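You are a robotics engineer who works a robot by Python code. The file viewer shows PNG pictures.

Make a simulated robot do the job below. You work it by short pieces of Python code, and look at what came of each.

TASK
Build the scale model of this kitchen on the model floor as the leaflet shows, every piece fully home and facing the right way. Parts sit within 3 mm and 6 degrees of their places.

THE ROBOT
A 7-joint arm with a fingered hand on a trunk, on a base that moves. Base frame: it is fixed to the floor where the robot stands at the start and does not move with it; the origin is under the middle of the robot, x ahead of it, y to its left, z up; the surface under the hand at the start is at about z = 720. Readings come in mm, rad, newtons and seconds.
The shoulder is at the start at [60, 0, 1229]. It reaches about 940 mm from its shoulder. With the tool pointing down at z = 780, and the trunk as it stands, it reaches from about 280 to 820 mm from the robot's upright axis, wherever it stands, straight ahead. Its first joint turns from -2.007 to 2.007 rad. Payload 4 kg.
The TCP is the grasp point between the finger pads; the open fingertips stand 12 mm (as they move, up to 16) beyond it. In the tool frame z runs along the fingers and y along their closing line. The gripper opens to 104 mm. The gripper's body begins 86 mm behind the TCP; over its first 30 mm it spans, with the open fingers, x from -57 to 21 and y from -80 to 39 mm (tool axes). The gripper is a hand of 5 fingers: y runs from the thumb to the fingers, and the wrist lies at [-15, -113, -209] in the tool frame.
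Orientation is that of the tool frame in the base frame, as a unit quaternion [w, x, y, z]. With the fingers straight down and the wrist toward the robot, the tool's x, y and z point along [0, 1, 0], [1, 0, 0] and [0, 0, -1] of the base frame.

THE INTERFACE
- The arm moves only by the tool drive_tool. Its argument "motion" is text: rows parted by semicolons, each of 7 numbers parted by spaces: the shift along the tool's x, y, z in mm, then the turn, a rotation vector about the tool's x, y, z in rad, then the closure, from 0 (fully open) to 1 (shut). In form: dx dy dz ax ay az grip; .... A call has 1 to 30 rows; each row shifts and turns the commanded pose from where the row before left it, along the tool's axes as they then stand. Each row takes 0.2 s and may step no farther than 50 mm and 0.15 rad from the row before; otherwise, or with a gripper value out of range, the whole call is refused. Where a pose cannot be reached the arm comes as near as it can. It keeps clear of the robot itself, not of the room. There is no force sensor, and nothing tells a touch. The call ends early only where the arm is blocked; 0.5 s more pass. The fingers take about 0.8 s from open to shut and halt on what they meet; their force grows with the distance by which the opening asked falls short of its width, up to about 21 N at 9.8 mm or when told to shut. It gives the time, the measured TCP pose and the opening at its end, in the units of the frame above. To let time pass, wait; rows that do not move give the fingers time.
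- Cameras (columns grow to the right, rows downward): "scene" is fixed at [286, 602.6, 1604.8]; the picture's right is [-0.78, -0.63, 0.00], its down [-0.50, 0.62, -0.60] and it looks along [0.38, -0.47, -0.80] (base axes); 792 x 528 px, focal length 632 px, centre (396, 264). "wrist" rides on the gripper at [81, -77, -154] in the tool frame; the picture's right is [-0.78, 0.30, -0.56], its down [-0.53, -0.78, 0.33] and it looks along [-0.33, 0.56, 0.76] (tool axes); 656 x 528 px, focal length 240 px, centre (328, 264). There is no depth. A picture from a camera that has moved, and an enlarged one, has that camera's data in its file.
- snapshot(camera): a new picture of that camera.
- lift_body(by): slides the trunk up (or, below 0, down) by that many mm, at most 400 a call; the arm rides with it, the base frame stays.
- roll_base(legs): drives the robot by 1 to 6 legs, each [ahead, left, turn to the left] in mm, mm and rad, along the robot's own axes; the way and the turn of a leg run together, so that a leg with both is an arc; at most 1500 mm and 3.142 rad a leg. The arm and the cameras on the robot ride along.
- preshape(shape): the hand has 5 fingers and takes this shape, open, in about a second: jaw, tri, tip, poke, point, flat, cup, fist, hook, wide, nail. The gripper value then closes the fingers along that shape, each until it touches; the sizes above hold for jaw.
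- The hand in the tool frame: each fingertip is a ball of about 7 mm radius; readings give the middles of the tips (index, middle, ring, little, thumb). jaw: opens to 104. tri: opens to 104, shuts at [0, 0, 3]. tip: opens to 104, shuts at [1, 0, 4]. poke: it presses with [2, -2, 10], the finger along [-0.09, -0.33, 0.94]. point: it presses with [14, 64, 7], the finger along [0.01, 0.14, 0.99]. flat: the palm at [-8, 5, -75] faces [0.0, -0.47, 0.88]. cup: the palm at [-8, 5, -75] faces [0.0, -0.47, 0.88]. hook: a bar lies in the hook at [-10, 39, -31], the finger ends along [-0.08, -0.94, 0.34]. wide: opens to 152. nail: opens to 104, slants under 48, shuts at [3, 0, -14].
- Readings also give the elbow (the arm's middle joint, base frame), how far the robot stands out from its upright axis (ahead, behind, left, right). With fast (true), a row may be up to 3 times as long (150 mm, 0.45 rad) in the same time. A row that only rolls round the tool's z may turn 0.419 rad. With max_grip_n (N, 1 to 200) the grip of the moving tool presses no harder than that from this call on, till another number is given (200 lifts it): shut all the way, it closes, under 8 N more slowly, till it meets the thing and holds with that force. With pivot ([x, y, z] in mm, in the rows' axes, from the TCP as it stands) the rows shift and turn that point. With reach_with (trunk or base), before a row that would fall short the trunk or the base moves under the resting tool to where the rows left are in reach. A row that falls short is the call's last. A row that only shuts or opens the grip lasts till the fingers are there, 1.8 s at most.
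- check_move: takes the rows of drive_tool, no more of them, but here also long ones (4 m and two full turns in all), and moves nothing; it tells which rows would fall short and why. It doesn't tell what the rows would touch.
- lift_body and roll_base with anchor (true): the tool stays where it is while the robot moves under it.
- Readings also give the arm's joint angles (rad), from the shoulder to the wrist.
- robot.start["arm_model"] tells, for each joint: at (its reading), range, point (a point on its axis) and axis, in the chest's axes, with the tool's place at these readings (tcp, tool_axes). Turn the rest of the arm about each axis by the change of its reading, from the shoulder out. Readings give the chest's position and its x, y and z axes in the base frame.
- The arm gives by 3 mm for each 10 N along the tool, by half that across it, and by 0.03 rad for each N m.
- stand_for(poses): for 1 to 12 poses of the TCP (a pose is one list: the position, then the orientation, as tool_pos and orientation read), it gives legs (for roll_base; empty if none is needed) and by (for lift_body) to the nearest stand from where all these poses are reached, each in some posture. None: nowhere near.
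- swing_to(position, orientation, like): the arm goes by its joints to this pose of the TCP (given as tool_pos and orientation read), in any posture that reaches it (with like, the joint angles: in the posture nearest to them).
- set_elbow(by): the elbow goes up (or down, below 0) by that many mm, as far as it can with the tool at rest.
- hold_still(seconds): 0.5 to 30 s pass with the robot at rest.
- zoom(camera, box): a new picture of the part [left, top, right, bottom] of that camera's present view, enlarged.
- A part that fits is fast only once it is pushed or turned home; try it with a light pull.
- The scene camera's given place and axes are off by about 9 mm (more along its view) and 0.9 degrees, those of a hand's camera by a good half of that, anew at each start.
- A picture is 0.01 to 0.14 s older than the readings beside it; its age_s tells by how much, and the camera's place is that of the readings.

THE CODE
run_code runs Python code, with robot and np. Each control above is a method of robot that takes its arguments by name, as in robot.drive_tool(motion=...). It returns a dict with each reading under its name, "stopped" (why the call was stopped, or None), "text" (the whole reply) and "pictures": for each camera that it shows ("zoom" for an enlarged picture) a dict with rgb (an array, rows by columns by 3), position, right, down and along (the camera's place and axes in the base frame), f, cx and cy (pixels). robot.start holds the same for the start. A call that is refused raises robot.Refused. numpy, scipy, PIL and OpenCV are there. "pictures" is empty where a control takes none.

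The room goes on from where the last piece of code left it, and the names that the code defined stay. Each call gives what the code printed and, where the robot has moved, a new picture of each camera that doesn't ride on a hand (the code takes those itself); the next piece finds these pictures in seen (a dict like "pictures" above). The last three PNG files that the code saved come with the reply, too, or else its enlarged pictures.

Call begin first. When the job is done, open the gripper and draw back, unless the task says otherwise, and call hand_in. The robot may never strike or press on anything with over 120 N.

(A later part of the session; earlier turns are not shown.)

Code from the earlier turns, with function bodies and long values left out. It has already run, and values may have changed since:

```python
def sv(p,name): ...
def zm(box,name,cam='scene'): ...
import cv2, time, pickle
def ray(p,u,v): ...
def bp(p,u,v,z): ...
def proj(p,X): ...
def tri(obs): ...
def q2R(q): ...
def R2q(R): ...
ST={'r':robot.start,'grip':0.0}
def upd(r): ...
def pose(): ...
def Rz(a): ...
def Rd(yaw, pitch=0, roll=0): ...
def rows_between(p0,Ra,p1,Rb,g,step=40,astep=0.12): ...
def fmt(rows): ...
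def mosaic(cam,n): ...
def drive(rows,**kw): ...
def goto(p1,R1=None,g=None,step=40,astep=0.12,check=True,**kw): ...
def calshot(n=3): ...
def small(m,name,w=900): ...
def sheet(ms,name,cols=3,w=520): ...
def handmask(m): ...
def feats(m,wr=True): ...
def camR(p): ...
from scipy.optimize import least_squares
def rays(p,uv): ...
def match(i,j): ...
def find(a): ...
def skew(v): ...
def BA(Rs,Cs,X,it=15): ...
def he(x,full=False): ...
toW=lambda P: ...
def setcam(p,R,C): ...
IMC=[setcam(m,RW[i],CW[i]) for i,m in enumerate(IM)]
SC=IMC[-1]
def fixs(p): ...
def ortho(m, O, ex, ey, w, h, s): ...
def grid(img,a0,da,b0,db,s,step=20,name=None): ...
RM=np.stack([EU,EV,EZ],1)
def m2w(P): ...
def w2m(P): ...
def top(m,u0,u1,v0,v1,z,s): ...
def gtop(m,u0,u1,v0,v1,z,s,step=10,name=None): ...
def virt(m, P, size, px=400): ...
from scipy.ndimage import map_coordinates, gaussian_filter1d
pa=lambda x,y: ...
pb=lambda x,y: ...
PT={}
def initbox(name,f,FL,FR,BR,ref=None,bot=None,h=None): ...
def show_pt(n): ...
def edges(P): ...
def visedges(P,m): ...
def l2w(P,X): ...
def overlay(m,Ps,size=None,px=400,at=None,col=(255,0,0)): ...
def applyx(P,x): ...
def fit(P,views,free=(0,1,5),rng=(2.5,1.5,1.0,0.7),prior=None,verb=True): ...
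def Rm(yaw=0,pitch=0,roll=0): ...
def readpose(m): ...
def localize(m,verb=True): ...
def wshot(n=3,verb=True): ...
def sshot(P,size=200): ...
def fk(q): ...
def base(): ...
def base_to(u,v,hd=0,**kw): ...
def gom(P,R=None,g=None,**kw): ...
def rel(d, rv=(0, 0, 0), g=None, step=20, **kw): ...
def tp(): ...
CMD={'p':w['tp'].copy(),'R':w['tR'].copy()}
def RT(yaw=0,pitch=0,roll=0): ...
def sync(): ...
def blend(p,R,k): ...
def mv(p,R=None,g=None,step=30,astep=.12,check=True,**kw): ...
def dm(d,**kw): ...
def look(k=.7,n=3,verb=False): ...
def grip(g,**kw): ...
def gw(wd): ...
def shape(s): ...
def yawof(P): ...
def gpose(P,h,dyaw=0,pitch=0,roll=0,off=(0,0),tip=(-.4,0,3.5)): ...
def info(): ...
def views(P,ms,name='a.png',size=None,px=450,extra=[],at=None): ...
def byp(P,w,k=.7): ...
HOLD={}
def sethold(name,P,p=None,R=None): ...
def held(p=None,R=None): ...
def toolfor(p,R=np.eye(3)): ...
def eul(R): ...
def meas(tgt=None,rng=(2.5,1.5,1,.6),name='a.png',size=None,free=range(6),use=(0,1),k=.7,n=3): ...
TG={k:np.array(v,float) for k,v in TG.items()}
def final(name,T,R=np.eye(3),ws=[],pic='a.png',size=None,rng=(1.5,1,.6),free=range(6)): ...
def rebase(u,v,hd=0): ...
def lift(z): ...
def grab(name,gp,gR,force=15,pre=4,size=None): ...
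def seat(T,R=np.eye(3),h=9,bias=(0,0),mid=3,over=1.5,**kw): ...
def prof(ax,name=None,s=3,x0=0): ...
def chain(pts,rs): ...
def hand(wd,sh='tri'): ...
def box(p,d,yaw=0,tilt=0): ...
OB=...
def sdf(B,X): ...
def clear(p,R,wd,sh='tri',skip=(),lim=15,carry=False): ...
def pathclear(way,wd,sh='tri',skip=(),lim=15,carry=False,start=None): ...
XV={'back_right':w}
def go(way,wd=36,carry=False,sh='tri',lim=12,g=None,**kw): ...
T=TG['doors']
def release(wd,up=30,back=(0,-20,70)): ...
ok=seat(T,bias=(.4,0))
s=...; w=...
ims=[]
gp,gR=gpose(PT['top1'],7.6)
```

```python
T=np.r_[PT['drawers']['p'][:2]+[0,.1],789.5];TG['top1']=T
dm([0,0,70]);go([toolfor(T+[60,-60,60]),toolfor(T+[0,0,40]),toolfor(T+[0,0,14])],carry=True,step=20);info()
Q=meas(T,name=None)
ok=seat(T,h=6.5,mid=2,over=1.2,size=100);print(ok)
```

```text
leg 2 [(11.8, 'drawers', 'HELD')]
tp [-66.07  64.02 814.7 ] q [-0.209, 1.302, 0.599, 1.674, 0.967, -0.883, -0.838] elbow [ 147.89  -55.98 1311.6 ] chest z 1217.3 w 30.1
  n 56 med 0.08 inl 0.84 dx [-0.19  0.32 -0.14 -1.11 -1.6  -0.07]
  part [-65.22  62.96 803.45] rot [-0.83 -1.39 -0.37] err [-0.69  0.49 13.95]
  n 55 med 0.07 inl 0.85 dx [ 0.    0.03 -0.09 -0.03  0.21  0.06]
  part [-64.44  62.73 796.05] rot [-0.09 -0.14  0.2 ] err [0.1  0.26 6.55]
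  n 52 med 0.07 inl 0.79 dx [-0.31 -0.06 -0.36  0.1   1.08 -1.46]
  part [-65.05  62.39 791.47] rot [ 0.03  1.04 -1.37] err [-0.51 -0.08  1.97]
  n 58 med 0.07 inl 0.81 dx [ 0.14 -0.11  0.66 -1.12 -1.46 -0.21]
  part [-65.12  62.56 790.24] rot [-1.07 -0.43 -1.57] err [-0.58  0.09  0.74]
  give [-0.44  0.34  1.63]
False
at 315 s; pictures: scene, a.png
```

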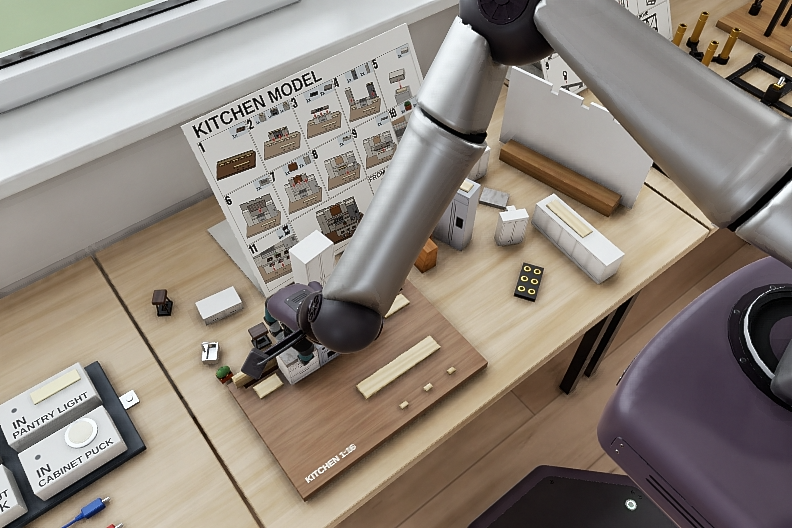

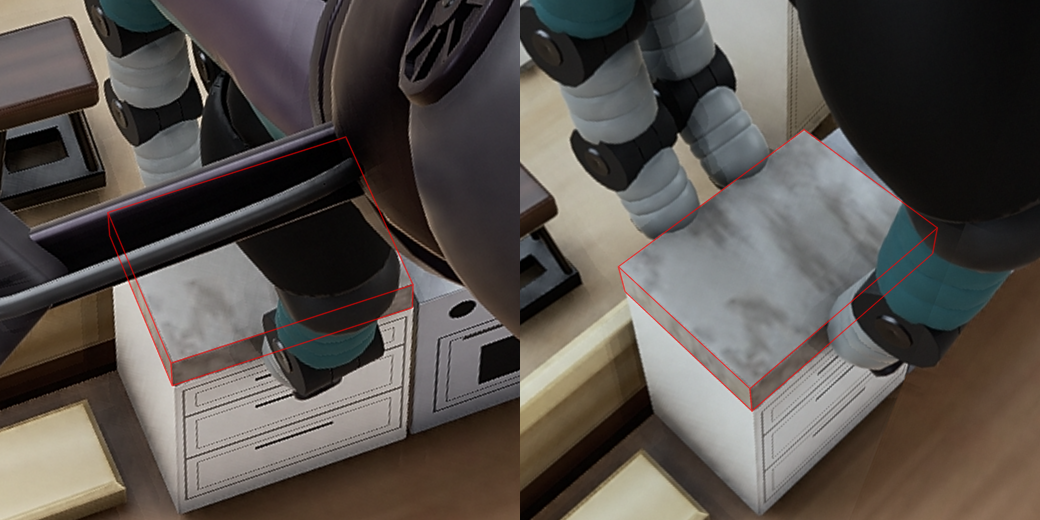

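```python
release(48,up=20,back=(40,-40,50));w=look();final('top1',T,ws=[w],size=90)
```

```text
width 47.3 [[9.7, 31.0, 3.9], [-9.4, 30.7, 4.7], [1.3, -31.9, 3.1]]
  n 71 med 0.06 inl 0.97 dx [-0.54  0.12  0.74 -0.75  0.72 -1.1 ]
top1 err [-0.6   0.07  0.75] rot [-0.75  0.72 -1.1 ]
at 319 s; pictures: scene, a.png
```

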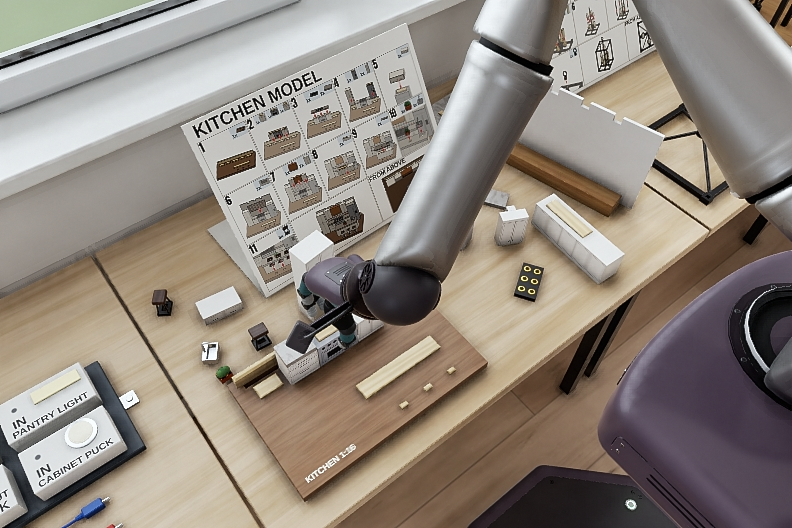

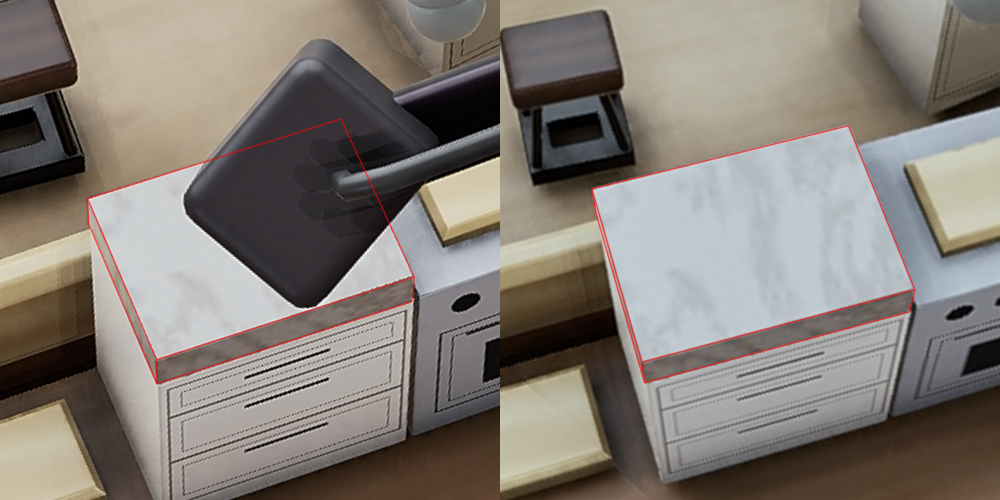

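```python
go([([150,-60,900],RT(0))],48);w2=look();final('top1',T,ws=[w,w2],pic=None)
gp,gR=gpose(PT['cook'],7.6);print(gp,clear(gp,gR,52))
go([(gp+[0,0,120],gR),(gp+[0,0,70],gR)],52,g=gw(52));w=look();info()
sheet([virt(w,l2w(PT['cook'],[0,0,4]),100,500)['rgb'],virt(w2,l2w(PT['cook'],[0,0,4]),100,500)['rgb']],'c.png',2,500)
grab('cook',gp,gR,force=8,size=110)
dm([0,0,8],step=4);dm([0,0,20],step=8);print(ST['r']['gripper_width']);Q=meas(name='b.png',size=110)
```

```text
n 117 med 0.08 inl 0.96 dx [-0.55  0.19  0.68 -0.53  0.16 -1.14]
top1 err [-0.56  0.15  0.68] rot [-0.53  0.16 -1.14]
[329.89 -28.71 731.1 ] [(-0.1, 'table', 'middle'), (7.5, 'cook', 'index')]
tp [329.47 -28.25 800.  ] q [1.148, 1.297, 0.559, 1.97, -0.869, -0.147, -0.689] elbow [ 522.78 -247.11 1308.6 ] chest z 1215.2 w 51.5
  n 35 med 0.07 inl 0.83 dx [-0.11  0.29 -0.87]
  off [-0.1  -0.63  4.1 ]
  width 32.7 [[8.7, 24.1, 4.6], [-8.9, 22.9, 4.1], [0.3, -28.3, 3.8]]
  n 30 med 0.04 inl 0.87 dx [ 0.27 -0.51 -0.51 -0.7 ]
29.0
  n 59 med 0.04 inl 0.98 dx [ 0.31 -0.43  0.82 -0.26 -0.42  0.27]
  part [331.11 -29.62 746.19] rot [-0.52 -0.33 31.77]
at 331 s; pictures: scene, c.png, a.png, b.png
```

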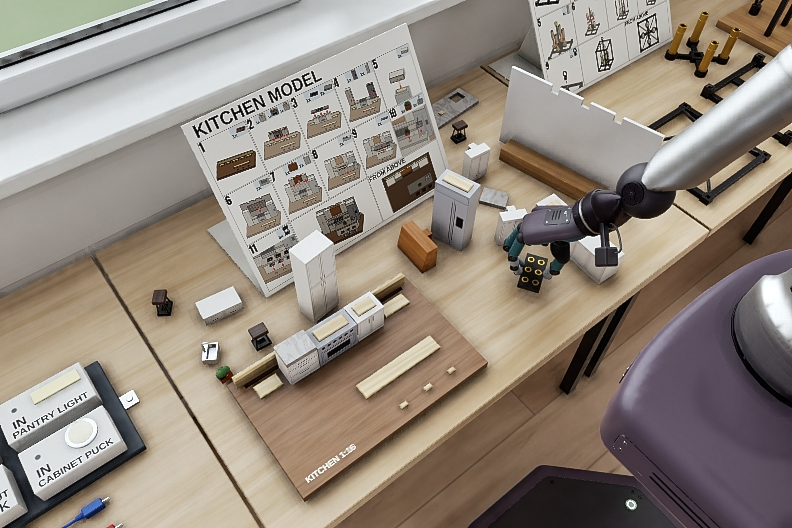

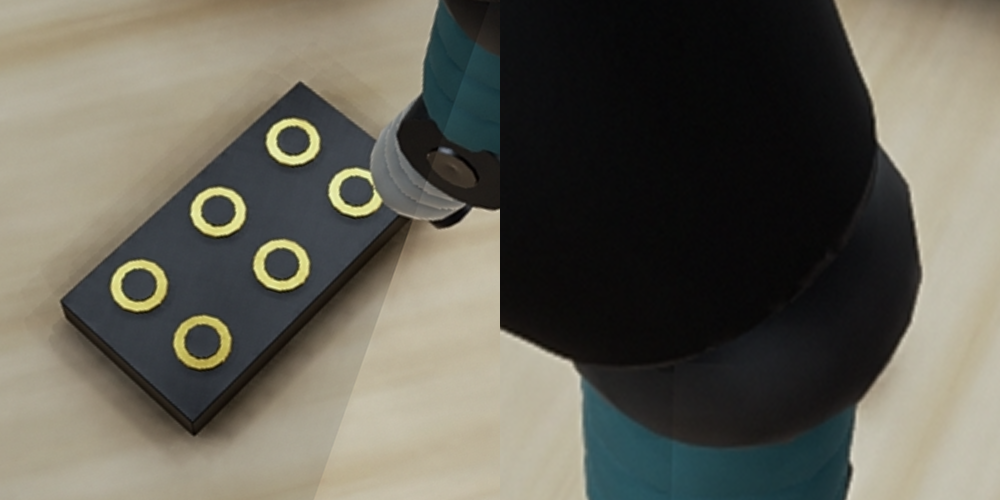

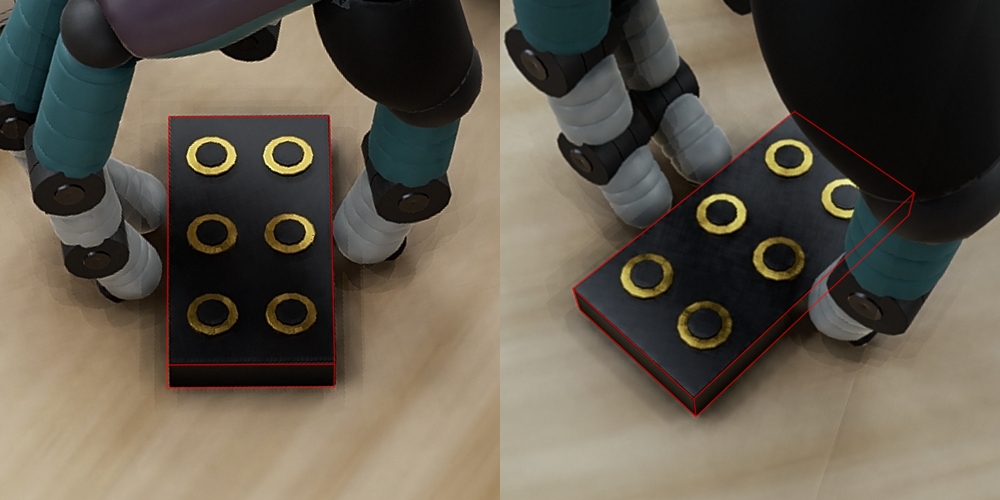

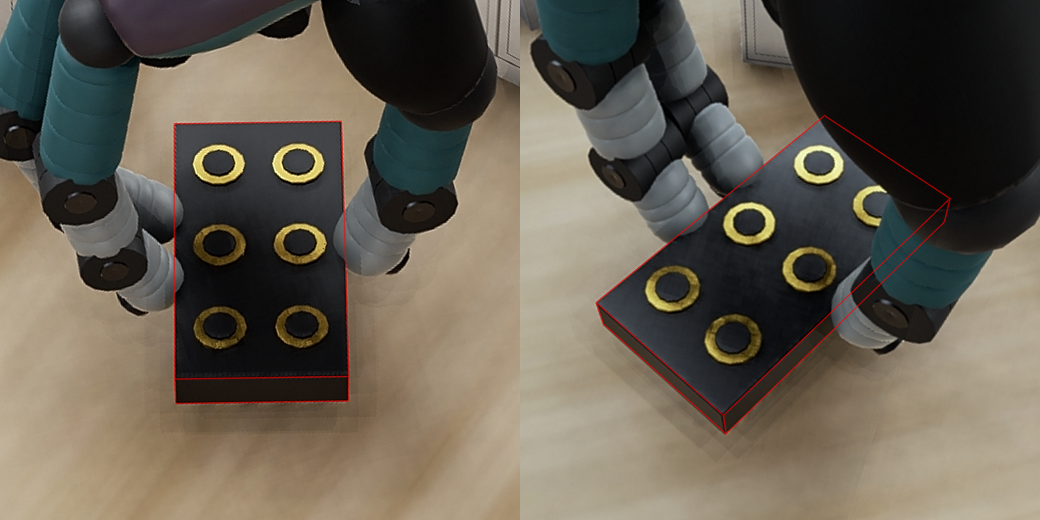

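```python
T=np.r_[PT['range']['p'][:2]+[0,.1],789.5];TG['cook']=T
dm([0,0,85]);go([toolfor(T+[100,-70,60]),toolfor(T+[4,-3,40]),toolfor(T+[3,0,14])],carry=True,step=20);info()
Q=meas(T,name=None)
ok=seat(T,h=6.5,bias=(.4,0),mid=2,over=1.8,size=110);print(ok)
```

```text
leg 1 [(7.1, 'pantry', 'middle')]
  leg 2 [(3.8, 'pantry', 'middle'), (6.4, 'top1', 'HELD'), (10.9, 'range', 'HELD'), (11.5, 'doors', 'HELD')]
tp [ -2.39  67.03 815.1 ] q [-0.12, 1.23, 0.487, 1.803, 0.794, -0.775, -0.716] elbow [ 177.05  -58.26 1333.9 ] chest z 1217.1 w 29.1
  n 48 med 0.06 inl 0.96 dx [-0.57  0.37  0.22 -0.95  1.48  0.93]
  part [ -3.4   63.63 803.93] rot [-0.7   1.53  1.16] err [ 1.58  1.19 14.43]
  n 55 med 0.06 inl 0.91 dx [-0.07  0.02 -0.02  0.04  0.16  0.08]
  part [ -4.12  62.56 795.97] rot [0.03 0.12 0.31] err [0.86 0.12 6.47]
  n 51 med 0.06 inl 0.92 dx [-1.92 -2.87  4.9  -1.68 -3.05 -1.24]
  part [ -7.06  59.65 797.24] rot [-1.74 -3.08 -1.43] err [-2.07 -2.79  7.74]
NOT ENTERING
False
at 340 s; pictures: scene, a.png
```

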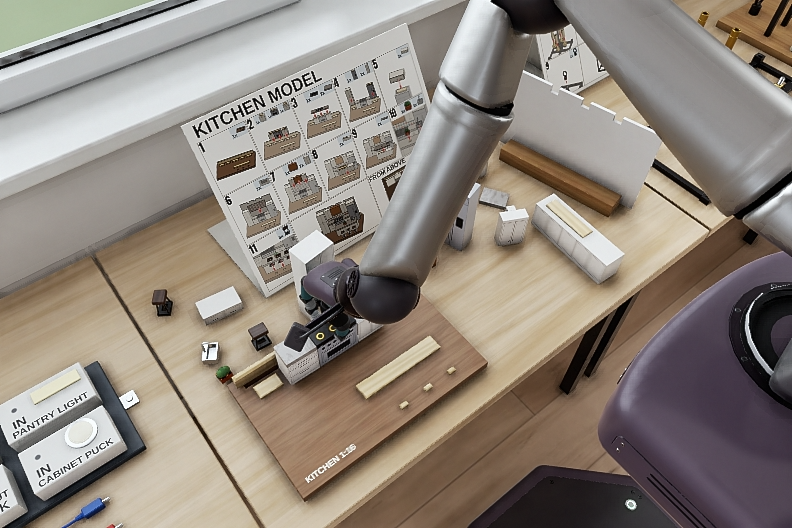

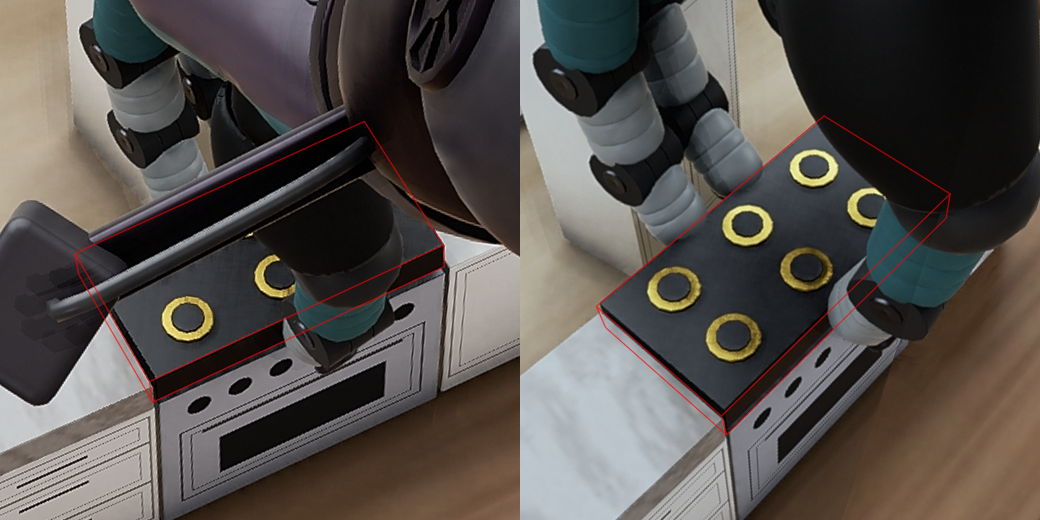

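```python
def occluded(m,Xm,P,hp=None):
    C=w2m(m['position']);D=C-Xm;L=np.linalg.norm(D,axis=1);D=D/L[:,None];occ=np.zeros(len(Xm),bool)
    for n,B in {**OB,**PT}.items():
        if n in('table','floor','sill','roomwall','holder') or n==P.get('name'): continue
        for o,d in [((0,0,0),B['d'])]+B.get('x',[]):
            d=np.array(d,float);o_=(Xm-B['p'])@B['R']-np.array(o)-[0,0,d[2]/2];dd=D@B['R'];dd[np.abs(dd)<1e-9]=1e-9;h=np.maximum(d/2-.7,.1)
            t1=(-h-o_)/dd;t2=(h-o_)/dd;tn=np.minimum(t1,t2).max(1);tf=np.maximum(t1,t2).min(1);occ|=(tn<tf)&(tf>0)&(tn<L)
    if hp is not None:
        H=hand(hp[2],ST['r'].get('shape','tri'));S=np.concatenate([v for k,v in H.items() if not(m['f']%240<1 and k=='cam')]);c=S[:,:3]@hp[1].T+hp[0]
        V=c[None]-Xm[:,None];t=np.einsum('nki,ni->nk',V,D);d2=(V**2).sum(2)-t**2;occ|=((d2<(S[:,3]*.95)**2)&(t>0)&(t<L[:,None])).any(1)
    return occ
def hpnow(): return (CMD['p'].copy(),CMD['R'].copy(),ST['r']['gripper_width'])
_ws,_ss=wshot,sshot
def wshot(n=3,verb=False): m=_ws(n,verb);m['hp']=(m['tp'],m['tR'],ST['r']['gripper_width']);m['wr']=True;return m
def sshot(P,size=200): m=_ss(P,size);m['hp']=hpnow();return m
for n in PT: PT[n]['name']=n
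def fit(P,views,free=(0,1,5),rng=(2.5,1.5,1.0,0.7),prior=.04,verb=True):
    free=list(free);P0=P;xs=np.zeros(9)
    for R_ in rng:
        obs=[];E=edges(P)
        for m in views:
            H,W=m['rgb'].shape[:2];seg=[]
            for k in visedges(P,m):
                A,B=E[k][:2];ns=int(np.clip(np.linalg.norm(B-A)/6,1,10))
                for s in range(ns): t=0.06+0.88*(s+np.linspace(0,1,9))/ns;seg.append((k,t,(A+t[:,None]*(B-A))))
            Xl=np.array([s[2][4] for s in seg]);Xm=Xl@P['R'].T+P['p'];oc=occluded(m,Xm,P,m.get('hp'))
            if P.get('x'):
                dC=w2m(m['position'])-Xm;dC/=np.linalg.norm(dC,axis=1,keepdims=True)
                for tt in(1.5,3,5,8,12,17,24,32): oc|=sdf(P,Xm+dC*tt)<-.3
            for (k,t,Xl),o_ in zip(seg,oc):
                if o_: continue
                Xw=l2w(P,Xl);zc=(Xw[4]-m['position'])@m['along']
                if zc<20: continue
                q=proj(m,Xw);mm=m['f']/zc;dd=q[-1]-q[0]
                if np.linalg.norm(dd)<2: continue
                n=np.array([-dd[1],dd[0]])/np.linalg.norm(dd);rr=max(R_*mm,2);o=np.arange(-rr-3,rr+3,.25);Q=q[:,None]+o[None,:,None]*n-.5
                if Q.min()<0 or Q[...,0].max()>W-1 or Q[...,1].max()>H-1: continue
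                pr=cv2.remap(m['rgb'],Q[...,0].astype(np.float32),Q[...,1].astype(np.float32),cv2.INTER_LINEAR).astype(float).mean(0)
                g=np.linalg.norm(gaussian_filter1d(pr,3,axis=0,order=1),axis=1)*4
                pk=np.r_[False,(g[1:-1]>=g[:-2])&(g[1:-1]>g[2:]),False]&(np.abs(o)<=rr)&(g>4)
                if not pk.any(): continue
                j=np.argmax(pk*np.sqrt(g)*np.exp(-.5*(o/rr)**2))
                obs.append((m,k,t[4],q[4]+o[j]*n,n,mm,min(1,np.sqrt(g[j]/25))))
        if len(obs)<5: print('  too few edges');return P0
        def f(y):
            x=np.zeros(9);x[free]=y;Q=applyx(P0,x);E=edges(Q)
            Xw=l2w(Q,np.array([E[k][0]+t*(E[k][1]-E[k][0]) for m,k,t,q,n,mm,w in obs]))
            r=np.array([w*((proj(m,X_)-q)@n)/mm for X_,(m,k,t,q,n,mm,w) in zip(Xw,obs)]);s=R_/5;f.r=r
            return np.r_[np.sign(r)*s*np.sqrt(np.log1p((r/s)**2)),y*prior]
        s=least_squares(f,xs[free],max_nfev=15);xs[free]=s.x;P=applyx(P0,xs)
    r=np.abs(f.r)
    if verb: print('  n',len(obs),'med %.2f'%np.median(r),'inl %.2f'%(r<.25).mean(),'dx',xs[free])
    return P
w=wshot();s=sshot(T,150);P=dict(PT['cook']);P['p']=T+[.2,0,2];P['R']=np.eye(3);HOLD['P']=P
Q=fit(P,[s,w],free=range(6),rng=(1.5,1,.6));print(Q['p']-T,eul(Q['R']));sethold('cook',Q,w['tp'],w['tR']);views(Q,[s,w],'a.png',110,520)
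```

```text
n 38 med 0.04 inl 0.97 dx [-1.6  -2.48  5.39 -1.61 -1.95 -0.86]
[-1.25 -2.6   7.39] [-1.61 -1.95 -0.86]
at 340 s; pictures: a.png
```

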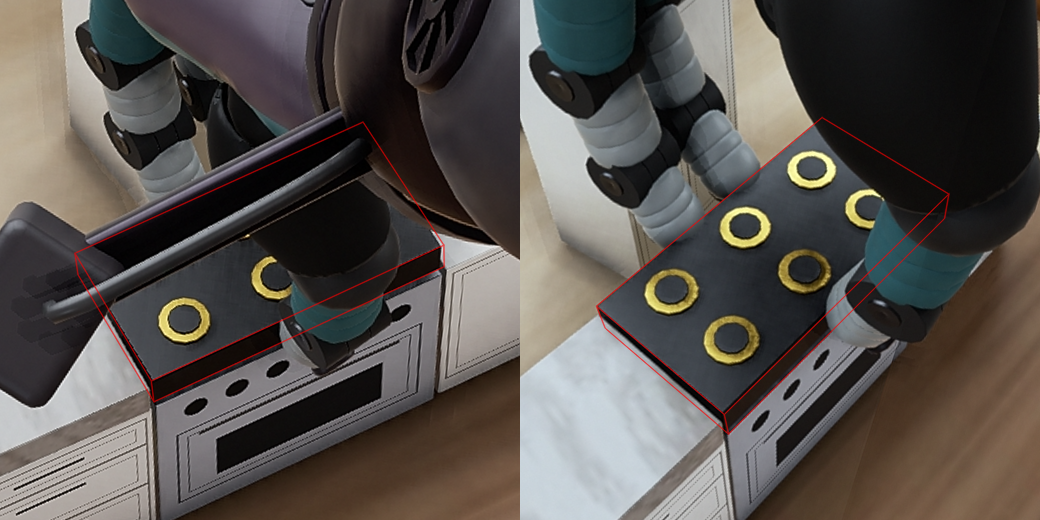

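```python
Q=fit(P,[s,w],free=range(6),rng=(1,.6),prior=.4);print(Q['p']-T,eul(Q['R']),w['tp']-CMD['p']);sethold('cook',Q,w['tp'],w['tR'])
def meas(tgt=None,rng=(2,1,.6),name='a.png',size=None,free=range(6),use=(0,1),k=.7,n=3,prior=.15):
    w=look(k,n);Q=held(w['tp'],w['tR']);s=sshot(Q['p']+[0,0,Q['d'][2]/2],max(150,np.linalg.norm(Q['d'])*1.3));ST['hold_prev']=dict(HOLD)
    Q=fit(Q,[[s,w][i] for i in use],free=free,rng=rng,prior=prior);sethold(HOLD['name'],Q,w['tp'],w['tR'])
    print('  part',Q['p'],'rot',eul(Q['R']),'' if tgt is None else 'err %s'%(Q['p']-tgt))
    ST['w'],ST['s'],ST['Q']=w,s,Q
    if name: views(Q,[s,w],name,size or np.linalg.norm(Q['d'])*1.5,520)
    return Q
z0=w['tp'][2];dm([0,0,-3.8],step=1.5);c=CMD['p'].copy();Q=meas(T,k=0,size=110,prior=.4,rng=(1,.6));print('give',ST['w']['tp']-c,'went down',z0-ST['w']['tp'][2])
```

```text
n 38 med 0.06 inl 0.95 dx [-0.35  0.48  0.32 -0.11 -0.32  0.05]
[-0.13  0.47  2.32] [-0.11 -0.32  0.05] [-0.54  0.21  0.82]
  n 35 med 0.08 inl 0.86 dx [ 0.14  0.35  0.2  -0.29  0.3  -0.51]
  part [ -4.57  63.78 788.8 ] rot [-0.33  0.02 -0.44] err [ 0.41  1.33 -0.7 ]
give [-0.11  0.73  1.4 ] went down 3.2140185032207
at 341 s; pictures: scene, a.png
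```

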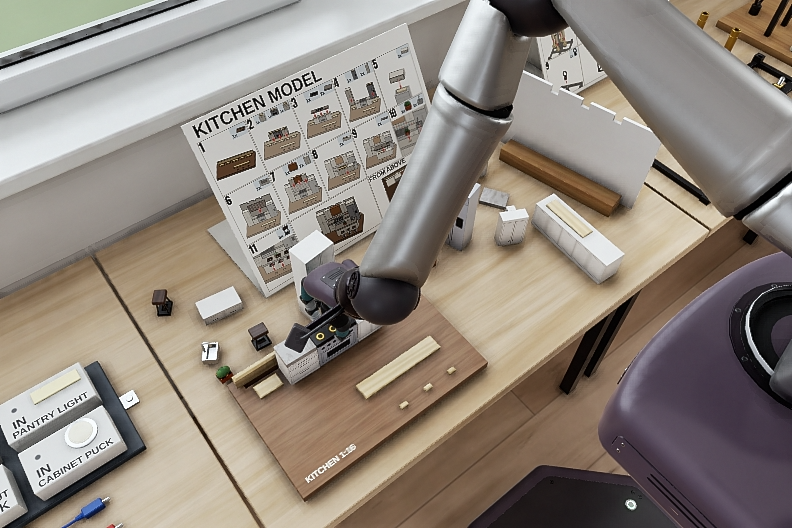

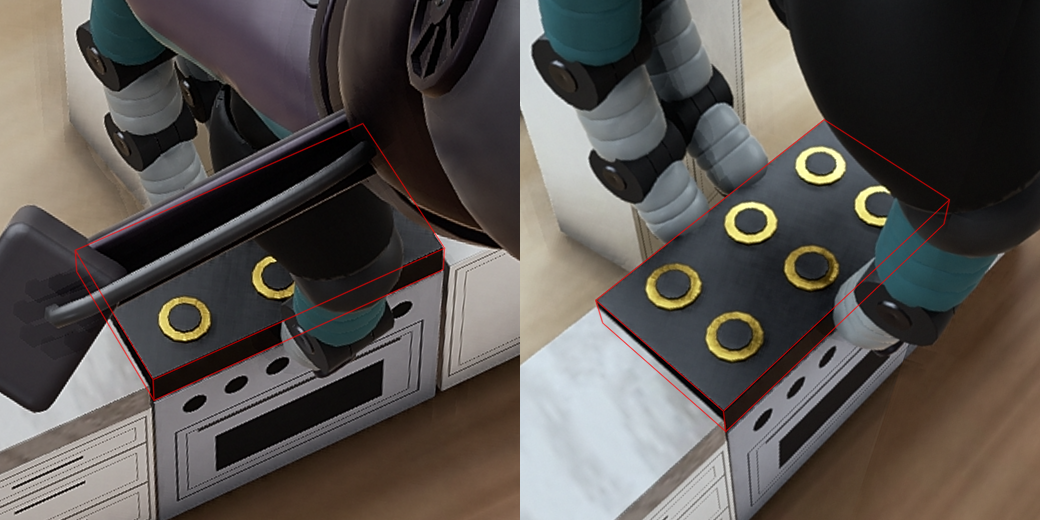

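```python
dm([0,-1,.8]);grip(gw(44));dm([0,-1,15],step=6);dm([0,-15,15],step=10);dm([20,-40,50])
go([([170,-70,880],RT(0))],44);w=look();PT['cook']['p']=T;PT['cook']['R']=np.eye(3)
final('top1',TG['top1'],ws=[w],pic=None);final('cook',T,ws=[w],size=160)
P=fit(PT['pantry'],[w,sshot(PT['pantry']['p']+[0,0,77],220)]);
for dy,ro in((0,0),(0,10),(0,-10),(0,20),(180,0)):
    gp,gR=gpose(PT['top2'],8,dyaw=dy,roll=ro);print(dy,ro,clear(gp,gR,50,lim=20))
```

```text
width 43.7 [[9.1, 30.1, 4.0], [-8.4, 29.8, 4.3], [0.3, -30.4, 3.2]]
  n 83 med 0.08 inl 0.98 dx [-0.5   0.16  0.69 -0.23  0.08 -1.14]
top1 err [-0.5   0.14  0.69] rot [-0.23  0.08 -1.14]
  n 98 med 0.06 inl 0.95 dx [ 0.18  0.09  0.6  -0.78  0.27 -0.21]
cook err [0.16 0.04 0.6 ] rot [-0.78  0.27 -0.21]
  n 122 med 0.07 inl 0.89 dx [0.02 0.02 0.01]
0 0 [(0.3, 'table', 'middle'), (6.5, 'top2', 'index'), (16.2, 'fridge', 'cam'), (19.2, 'wc2', 'index')]
0 10 [(-1.2, 'table', 'middle'), (6.5, 'top2', 'index')]
0 -10 [(-0.9, 'table', 'index'), (6.5, 'top2', 'index'), (7.5, 'fridge', 'flange'), (12.3, 'wc2', 'index')]
0 20 [(-2.7, 'table', 'middle'), (6.7, 'top2', 'index')]
180 0 [(-2.9, 'wall', 'flange'), (0.3, 'table', 'middle'), (6.5, 'top2', 'index'), (19.3, 'wc2', 'little')]
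at 348 s; pictures: scene, a.png
```

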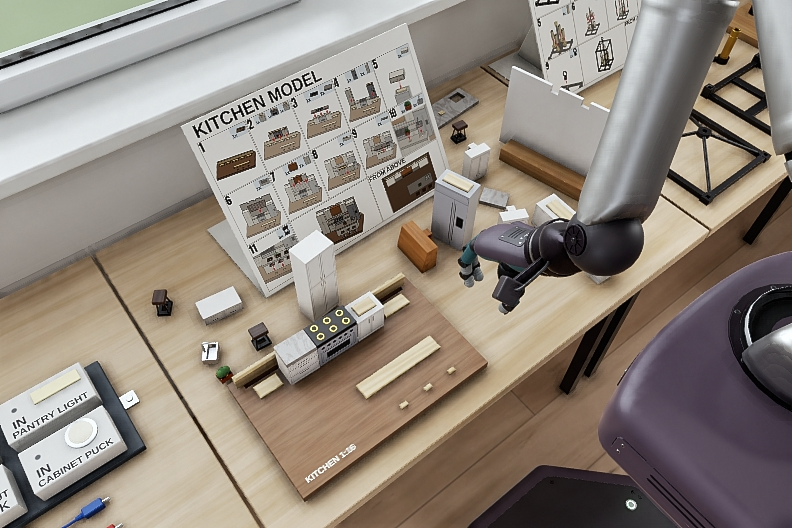

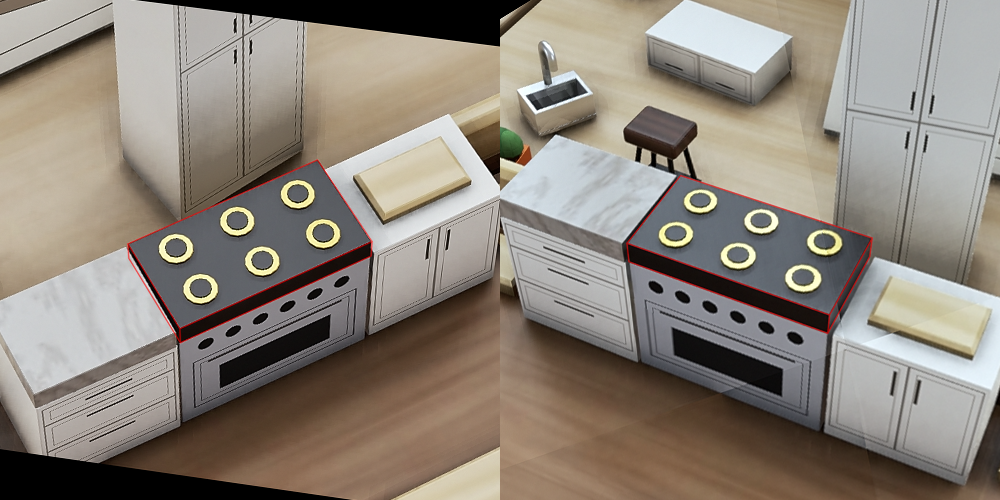

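```python
gp,gR=gpose(PT['top2'],8.0)
go([([300,0,960],RT(-30)),(gp+[0,0,210],gR),(gp+[0,0,60],gR)],50,g=gw(50),lim=20);w=look(verb=True);info();XV['top2']=w
grab('top2',gp,gR,force=10,size=100)
dm([0,0,8],step=4);dm([0,0,20],step=8);print(ST['r']['gripper_width']);Q=meas(name='b.png',size=100,prior=.08)
```

```text
loc n 48 inl 10 corr [ 0.79  0.36  0.17  0.02 -0.03 -0.03]
tp [415.48 148.54 792.2 ] q [0.241, 1.262, 0.007, 1.471, 1.368, -0.445, -0.696] elbow [ 295.32  -64.32 1323.2 ] chest z 1217.5 w 48.4
  n 42 med 0.07 inl 0.93 dx [-0.15 -0.53  0.76]
  off [-0.57  0.91  4.02]
  width 30.3 [[9.6, 22.1, 5.7], [-8.2, 22.0, 3.7], [-0.2, -27.5, 2.5]]
  n 30 med 0.08 inl 0.90 dx [-0.01 -0.51  0.7   0.62]
29.3
  n 64 med 0.05 inl 0.95 dx [ 0.5  -0.48 -0.15 -1.56 -1.    1.33]
  part [416.1  144.64 746.64] rot [ -1.02  -1.71 -55.71]
at 361 s; pictures: scene, a.png, b.png
```

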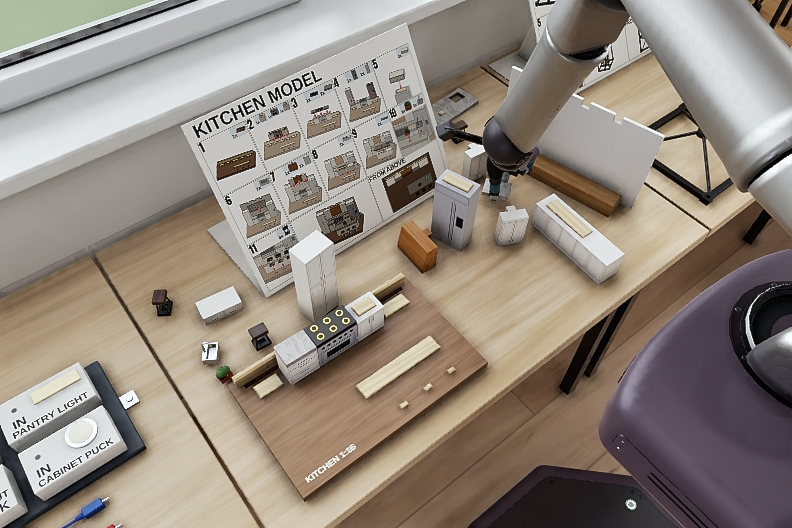

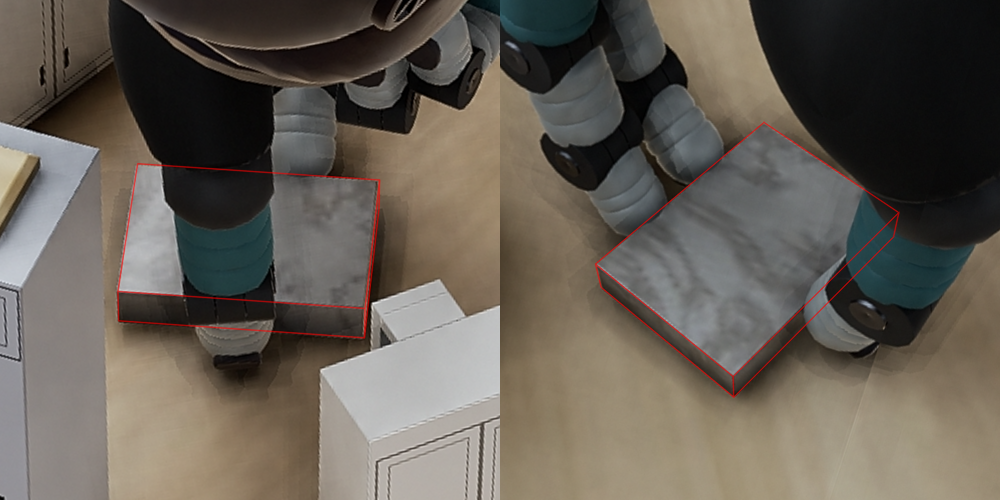

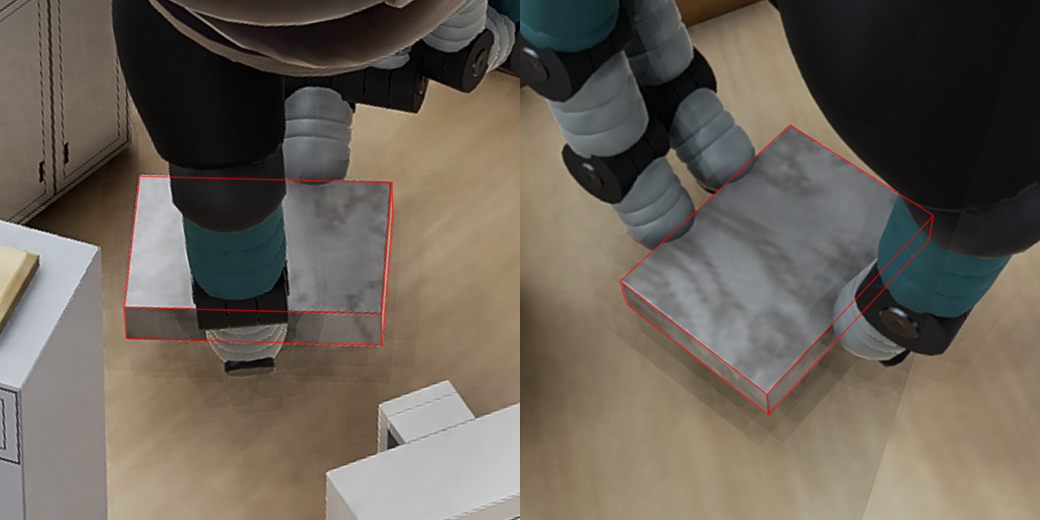

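```python
T=np.r_[PT['doors']['p'][:2]+[0,.1],790.1];TG['top2']=T
go([(CMD['p']+[0,0,150],None),([330,0,910],RT(-30)),toolfor(T+[70,-60,60])],carry=True);Q=meas(name=None,prior=.1)
go([toolfor(T+[4,-3,40]),toolfor(T+[3,0,14])],carry=True,step=20);info()
Q=meas(T,name=None,prior=.3)
ok=seat(T,h=6,bias=(.4,0),mid=1.8,over=1.5,size=110,prior=.35,rng=(1.5,1,.6));print(ok)
```

```text
n 9 med 0.03 inl 1.00 dx [-0.36 -0.58  0.84  0.33 -1.82 -0.1 ]
  part [127.74   0.42 850.53] rot [-0.05 -1.66 -0.11] 
  leg 1 [(7.1, 'cook', 'HELD'), (11.2, 'doors', 'HELD')]
tp [ 56.11  66.42 816.3 ] q [-0.009, 1.182, 0.407, 1.892, 0.593, -0.684, -0.513] elbow [ 213.94  -61.86 1347.8 ] chest z 1216.8 w 0.0
  n 29 med 0.04 inl 0.66 dx [-0.39  0.83  0.21  0.08 -0.16  0.25]
  part [ 56.62  64.36 804.67] rot [0.02 0.08 0.13] err [ 0.93  1.49 14.57]
  n 21 med 0.09 inl 0.90 dx [ 0.61  0.42  0.27 -0.09  0.21 -0.19]
  part [ 56.95  62.71 796.44] rot [-0.06  0.29 -0.08] err [ 1.26 -0.16  6.34]
  n 20 med 0.13 inl 0.60 dx [ 0.48 -0.03 -0.04  0.16  0.04  0.05]
  part [ 57.16  62.99 796.28] rot [ 0.1  -0.33  0.03] err [1.47 0.12 6.18]
  n 28 med 0.05 inl 0.86 dx [-0.78  0.4  -0.21  0.15 -0.09 -0.3 ]
  part [ 55.02  63.35 795.56] rot [ 0.19 -0.3  -0.27] err [-0.67  0.49  5.46]
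  n 30 med 0.05 inl 0.90 dx [-0.01 -0.36 -0.25  0.09 -0.   -0.2 ]
  part [ 55.44  62.94 793.54] rot [0.25 0.29 0.01] err [-0.25  0.07  3.44]
NOT ENTERING
False
at 373 s; pictures: scene, a.png
```

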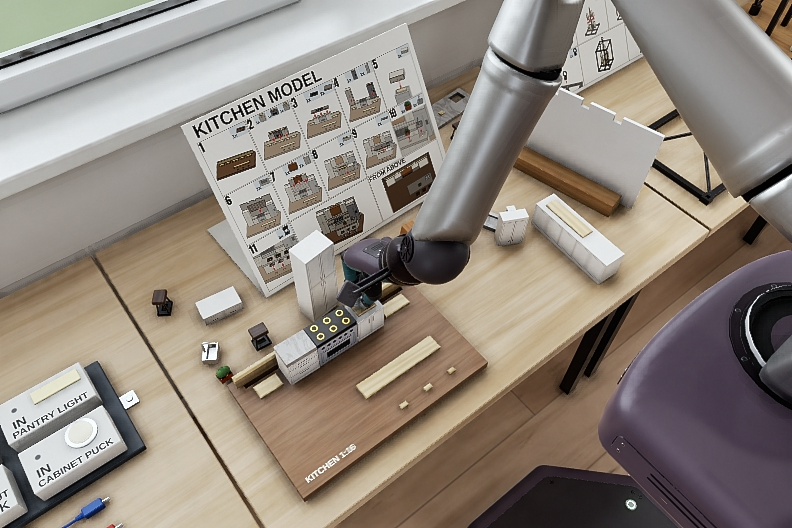

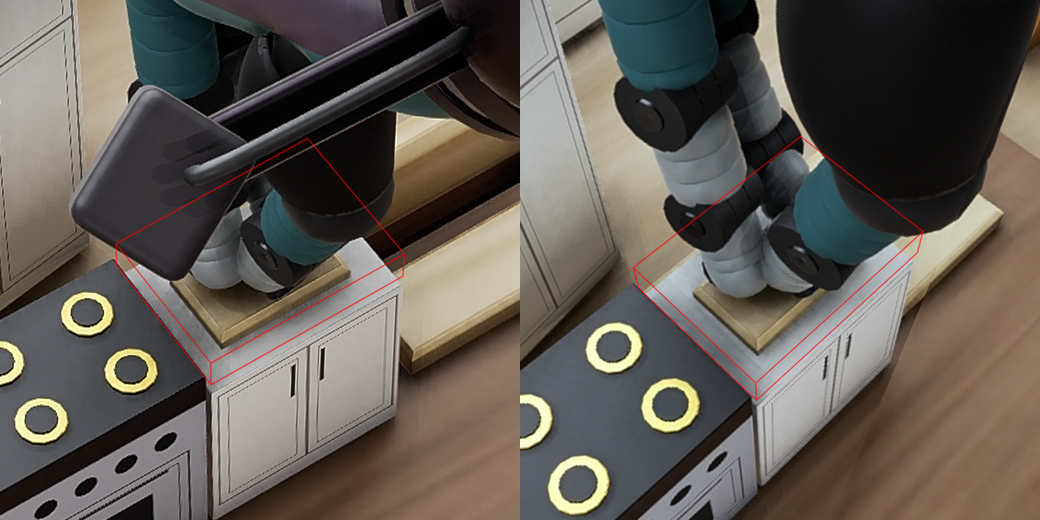

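```python
HOLD.clear();dm([0,0,15],step=6);dm([0,-30,60]);mv([260,-60,960],RT(0),g=gw(50));w=look()
s=sshot([385,100,740],200);sv(s,'a.png');sv(virt(w,m2w([385,100,740]),220,700),'b.png')
final('doors',TG['doors'],ws=[w],pic=None)
for n in('wc1','wc2','fridge','island'): fit(PT[n],[w,sshot(PT[n]['p']+[0,0,40],220)])
```

```text
n 155 med 0.08 inl 0.83 dx [ 0.23  0.2  -0.19 -0.33 -0.08  0.03]
doors err [ 0.26  0.05 -0.19] rot [-0.33 -0.08  0.03]
  n 112 med 0.13 inl 0.68 dx [-0.58  0.52  2.69]
  n 54 med 0.11 inl 0.81 dx [-0.02 -0.03  0.58]
  n 148 med 0.10 inl 0.87 dx [-0.09  0.02 -0.45]
  n 113 med 0.09 inl 0.82 dx [ 0.03 -0.   -0.08]
at 378 s; pictures: scene, a.png, b.png
```

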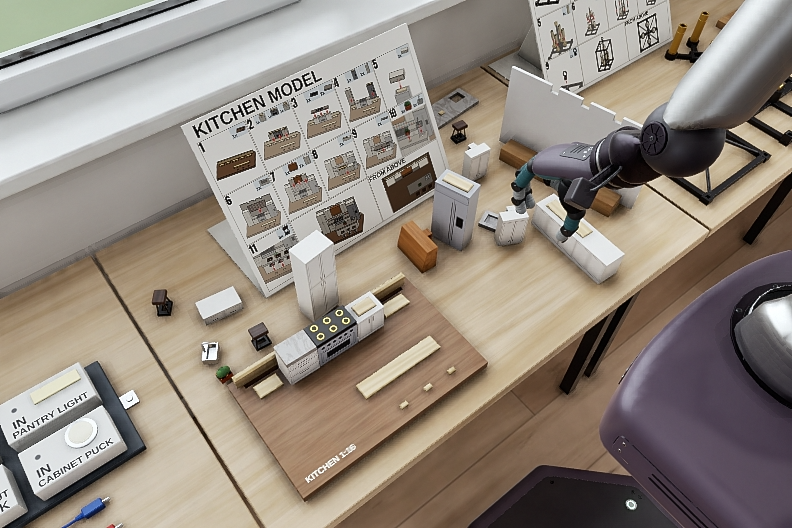

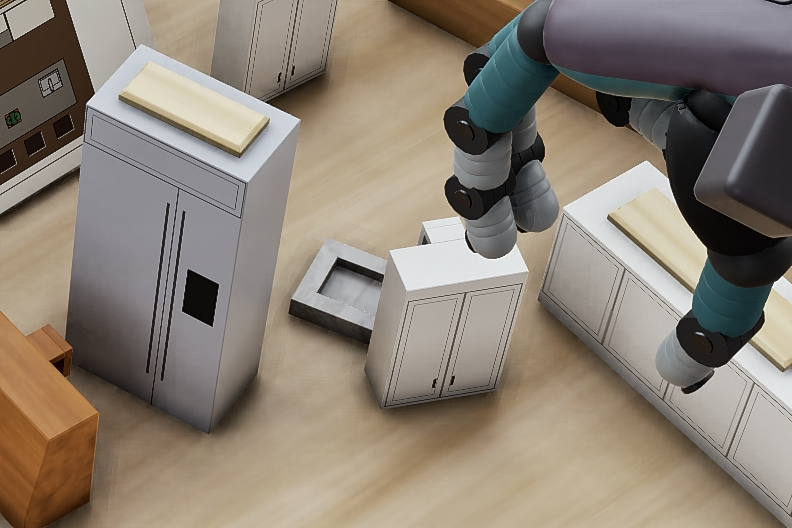

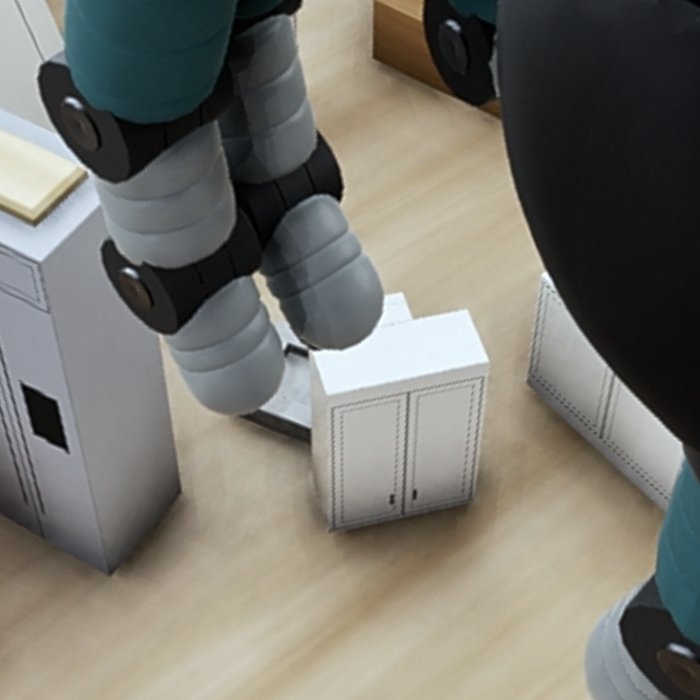

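```python
go([([440,190,1000],RT(-10))],50,lim=20);w=look(verb=True,n=4);XV['drop']=w;s=sshot([375,95,740],170)
PT['wc1']=fit(PT['wc1'],[w,s]);show_pt('wc1')
sheet([gtop(w,320,430,40,150,728.6,6),gtop(s,320,430,40,150,728.6,6)],'a.png',2,660)
sheet([virt(w,l2w(PT['wc1'],[0,10,50]),100,500)['rgb'],virt(XV['back_right'],l2w(PT['wc2'],[0,10,50]),100,500)['rgb'],virt(XV['back_right2'],l2w(PT['wc2'],[0,10,50]),100,500)['rgb']],'b.png',3,500)
```

```text
loc n 409 inl 110 corr [ 0.23 -1.02 -0.52 -0.07 -0.02  0.01]
  n 117 med 0.10 inl 0.78 dx [-0.79  0.53  0.25]
wc1 p [369.09  61.38 720.  ] yaw,about v,about u [-25.28   0.     0.  ] d [45.  20.  66.7]
at 381 s; pictures: scene, a.png, b.png
```

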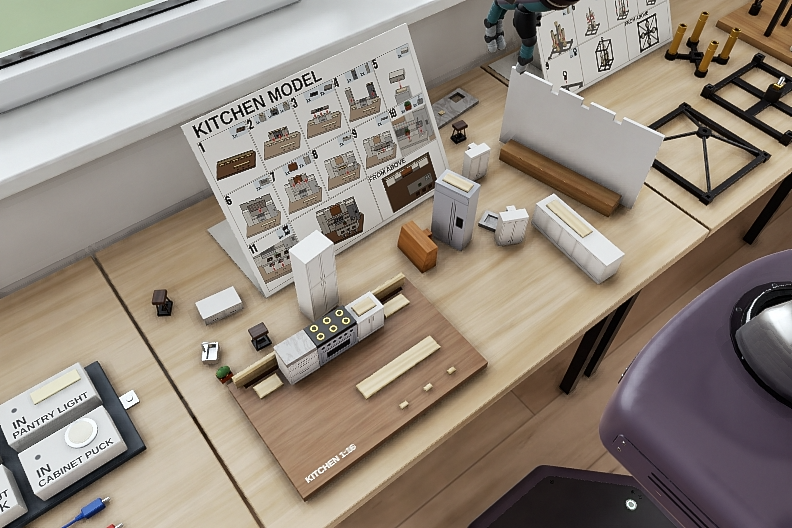

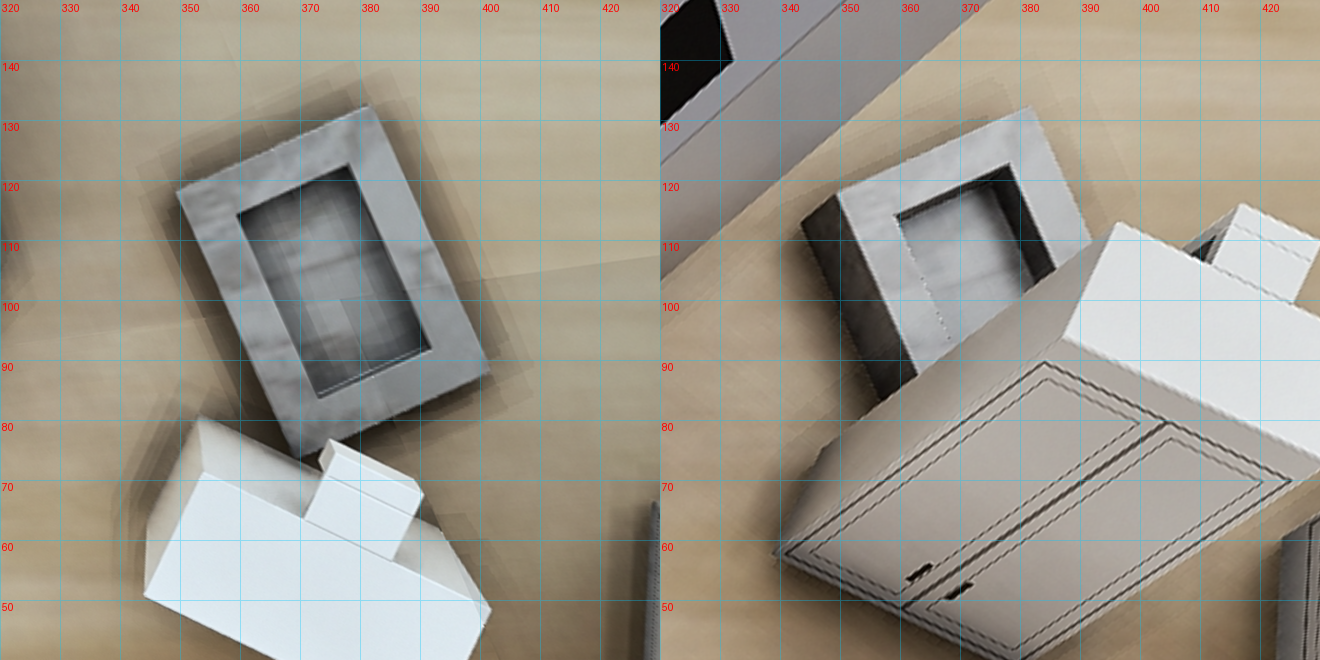

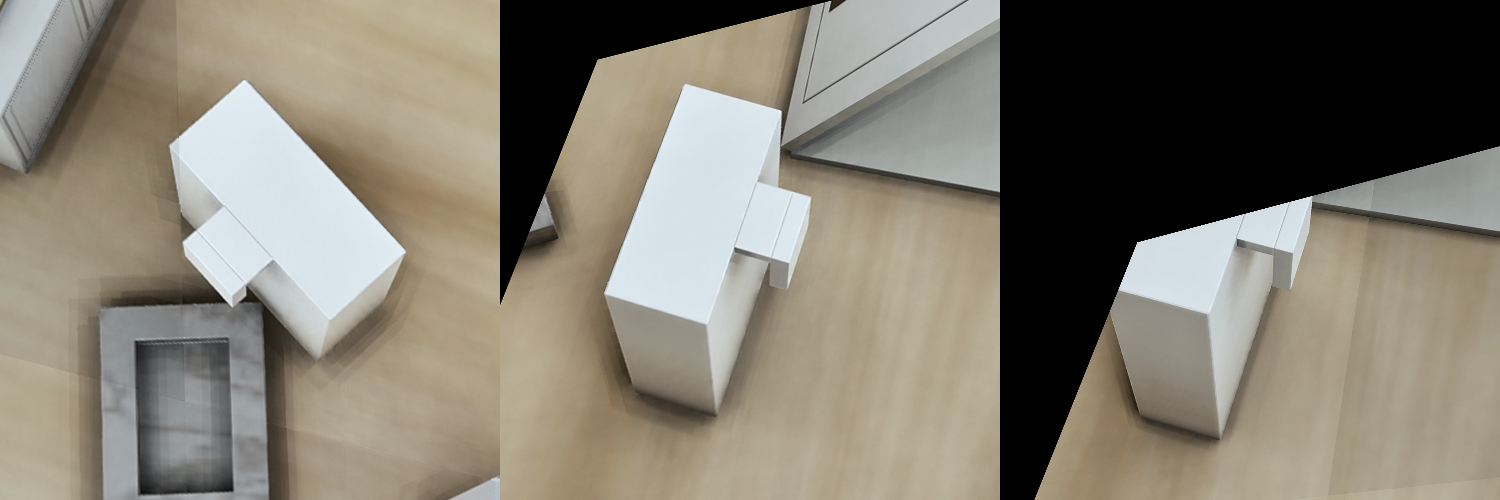

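```python
def pview(m,P,axis,c,a0,a1,b0,b1,s,step=5):
    # plane in the part's frame: axis 0 -> x=c (cols y, rows z); axis 1 -> y=c (cols x, rows z); axis 2 -> z=c (cols x, rows y)
    ia,ib={0:(1,2),1:(0,2),2:(0,1)}[axis];o=np.zeros(3);o[axis]=c;o[ia]=a0;o[ib]=b1
    return grid(ortho(m,l2w(P,o),RM@P['R'][:,ia],-RM@P['R'][:,ib],a1-a0,b1-b0,s),a0,1,b1,-1,s,step)
PT['top2']=dict(box([375.5,103,720],[49,36,8.6],-65.9),name='top2');PT['top2']=fit(PT['top2'],[w,s]);show_pt('top2')
wb=XV['back_right'];P=fit(PT['wc2'],[wb,SC],free=(0,1,5));
ims=[pview(w,PT['wc1'],2,66.7,-25,25,-15,30,10),pview(SC,PT['wc1'],2,66.7,-25,25,-15,30,10),pview(wb,P,2,66.7,-25,25,-15,30,10),
 pview(wb,P,0,8,-15,35,35,80,10),pview(XV['back_right2'],P,0,8,-15,35,35,80,10),pview(IMC[6],PT['wc1'],0,-8,-15,35,35,80,10)]
sheet(ims,'a.png',3,500)
```

```text
n 57 med 0.07 inl 0.98 dx [ 0.15 -0.07  0.13]
top2 p [375.65 102.93 720.  ] yaw,about v,about u [-65.77   0.     0.  ] d [49.  36.   8.6]
  n 107 med 0.16 inl 0.57 dx [-0.01 -0.83 -0.95]
at 381 s; pictures: a.png
```

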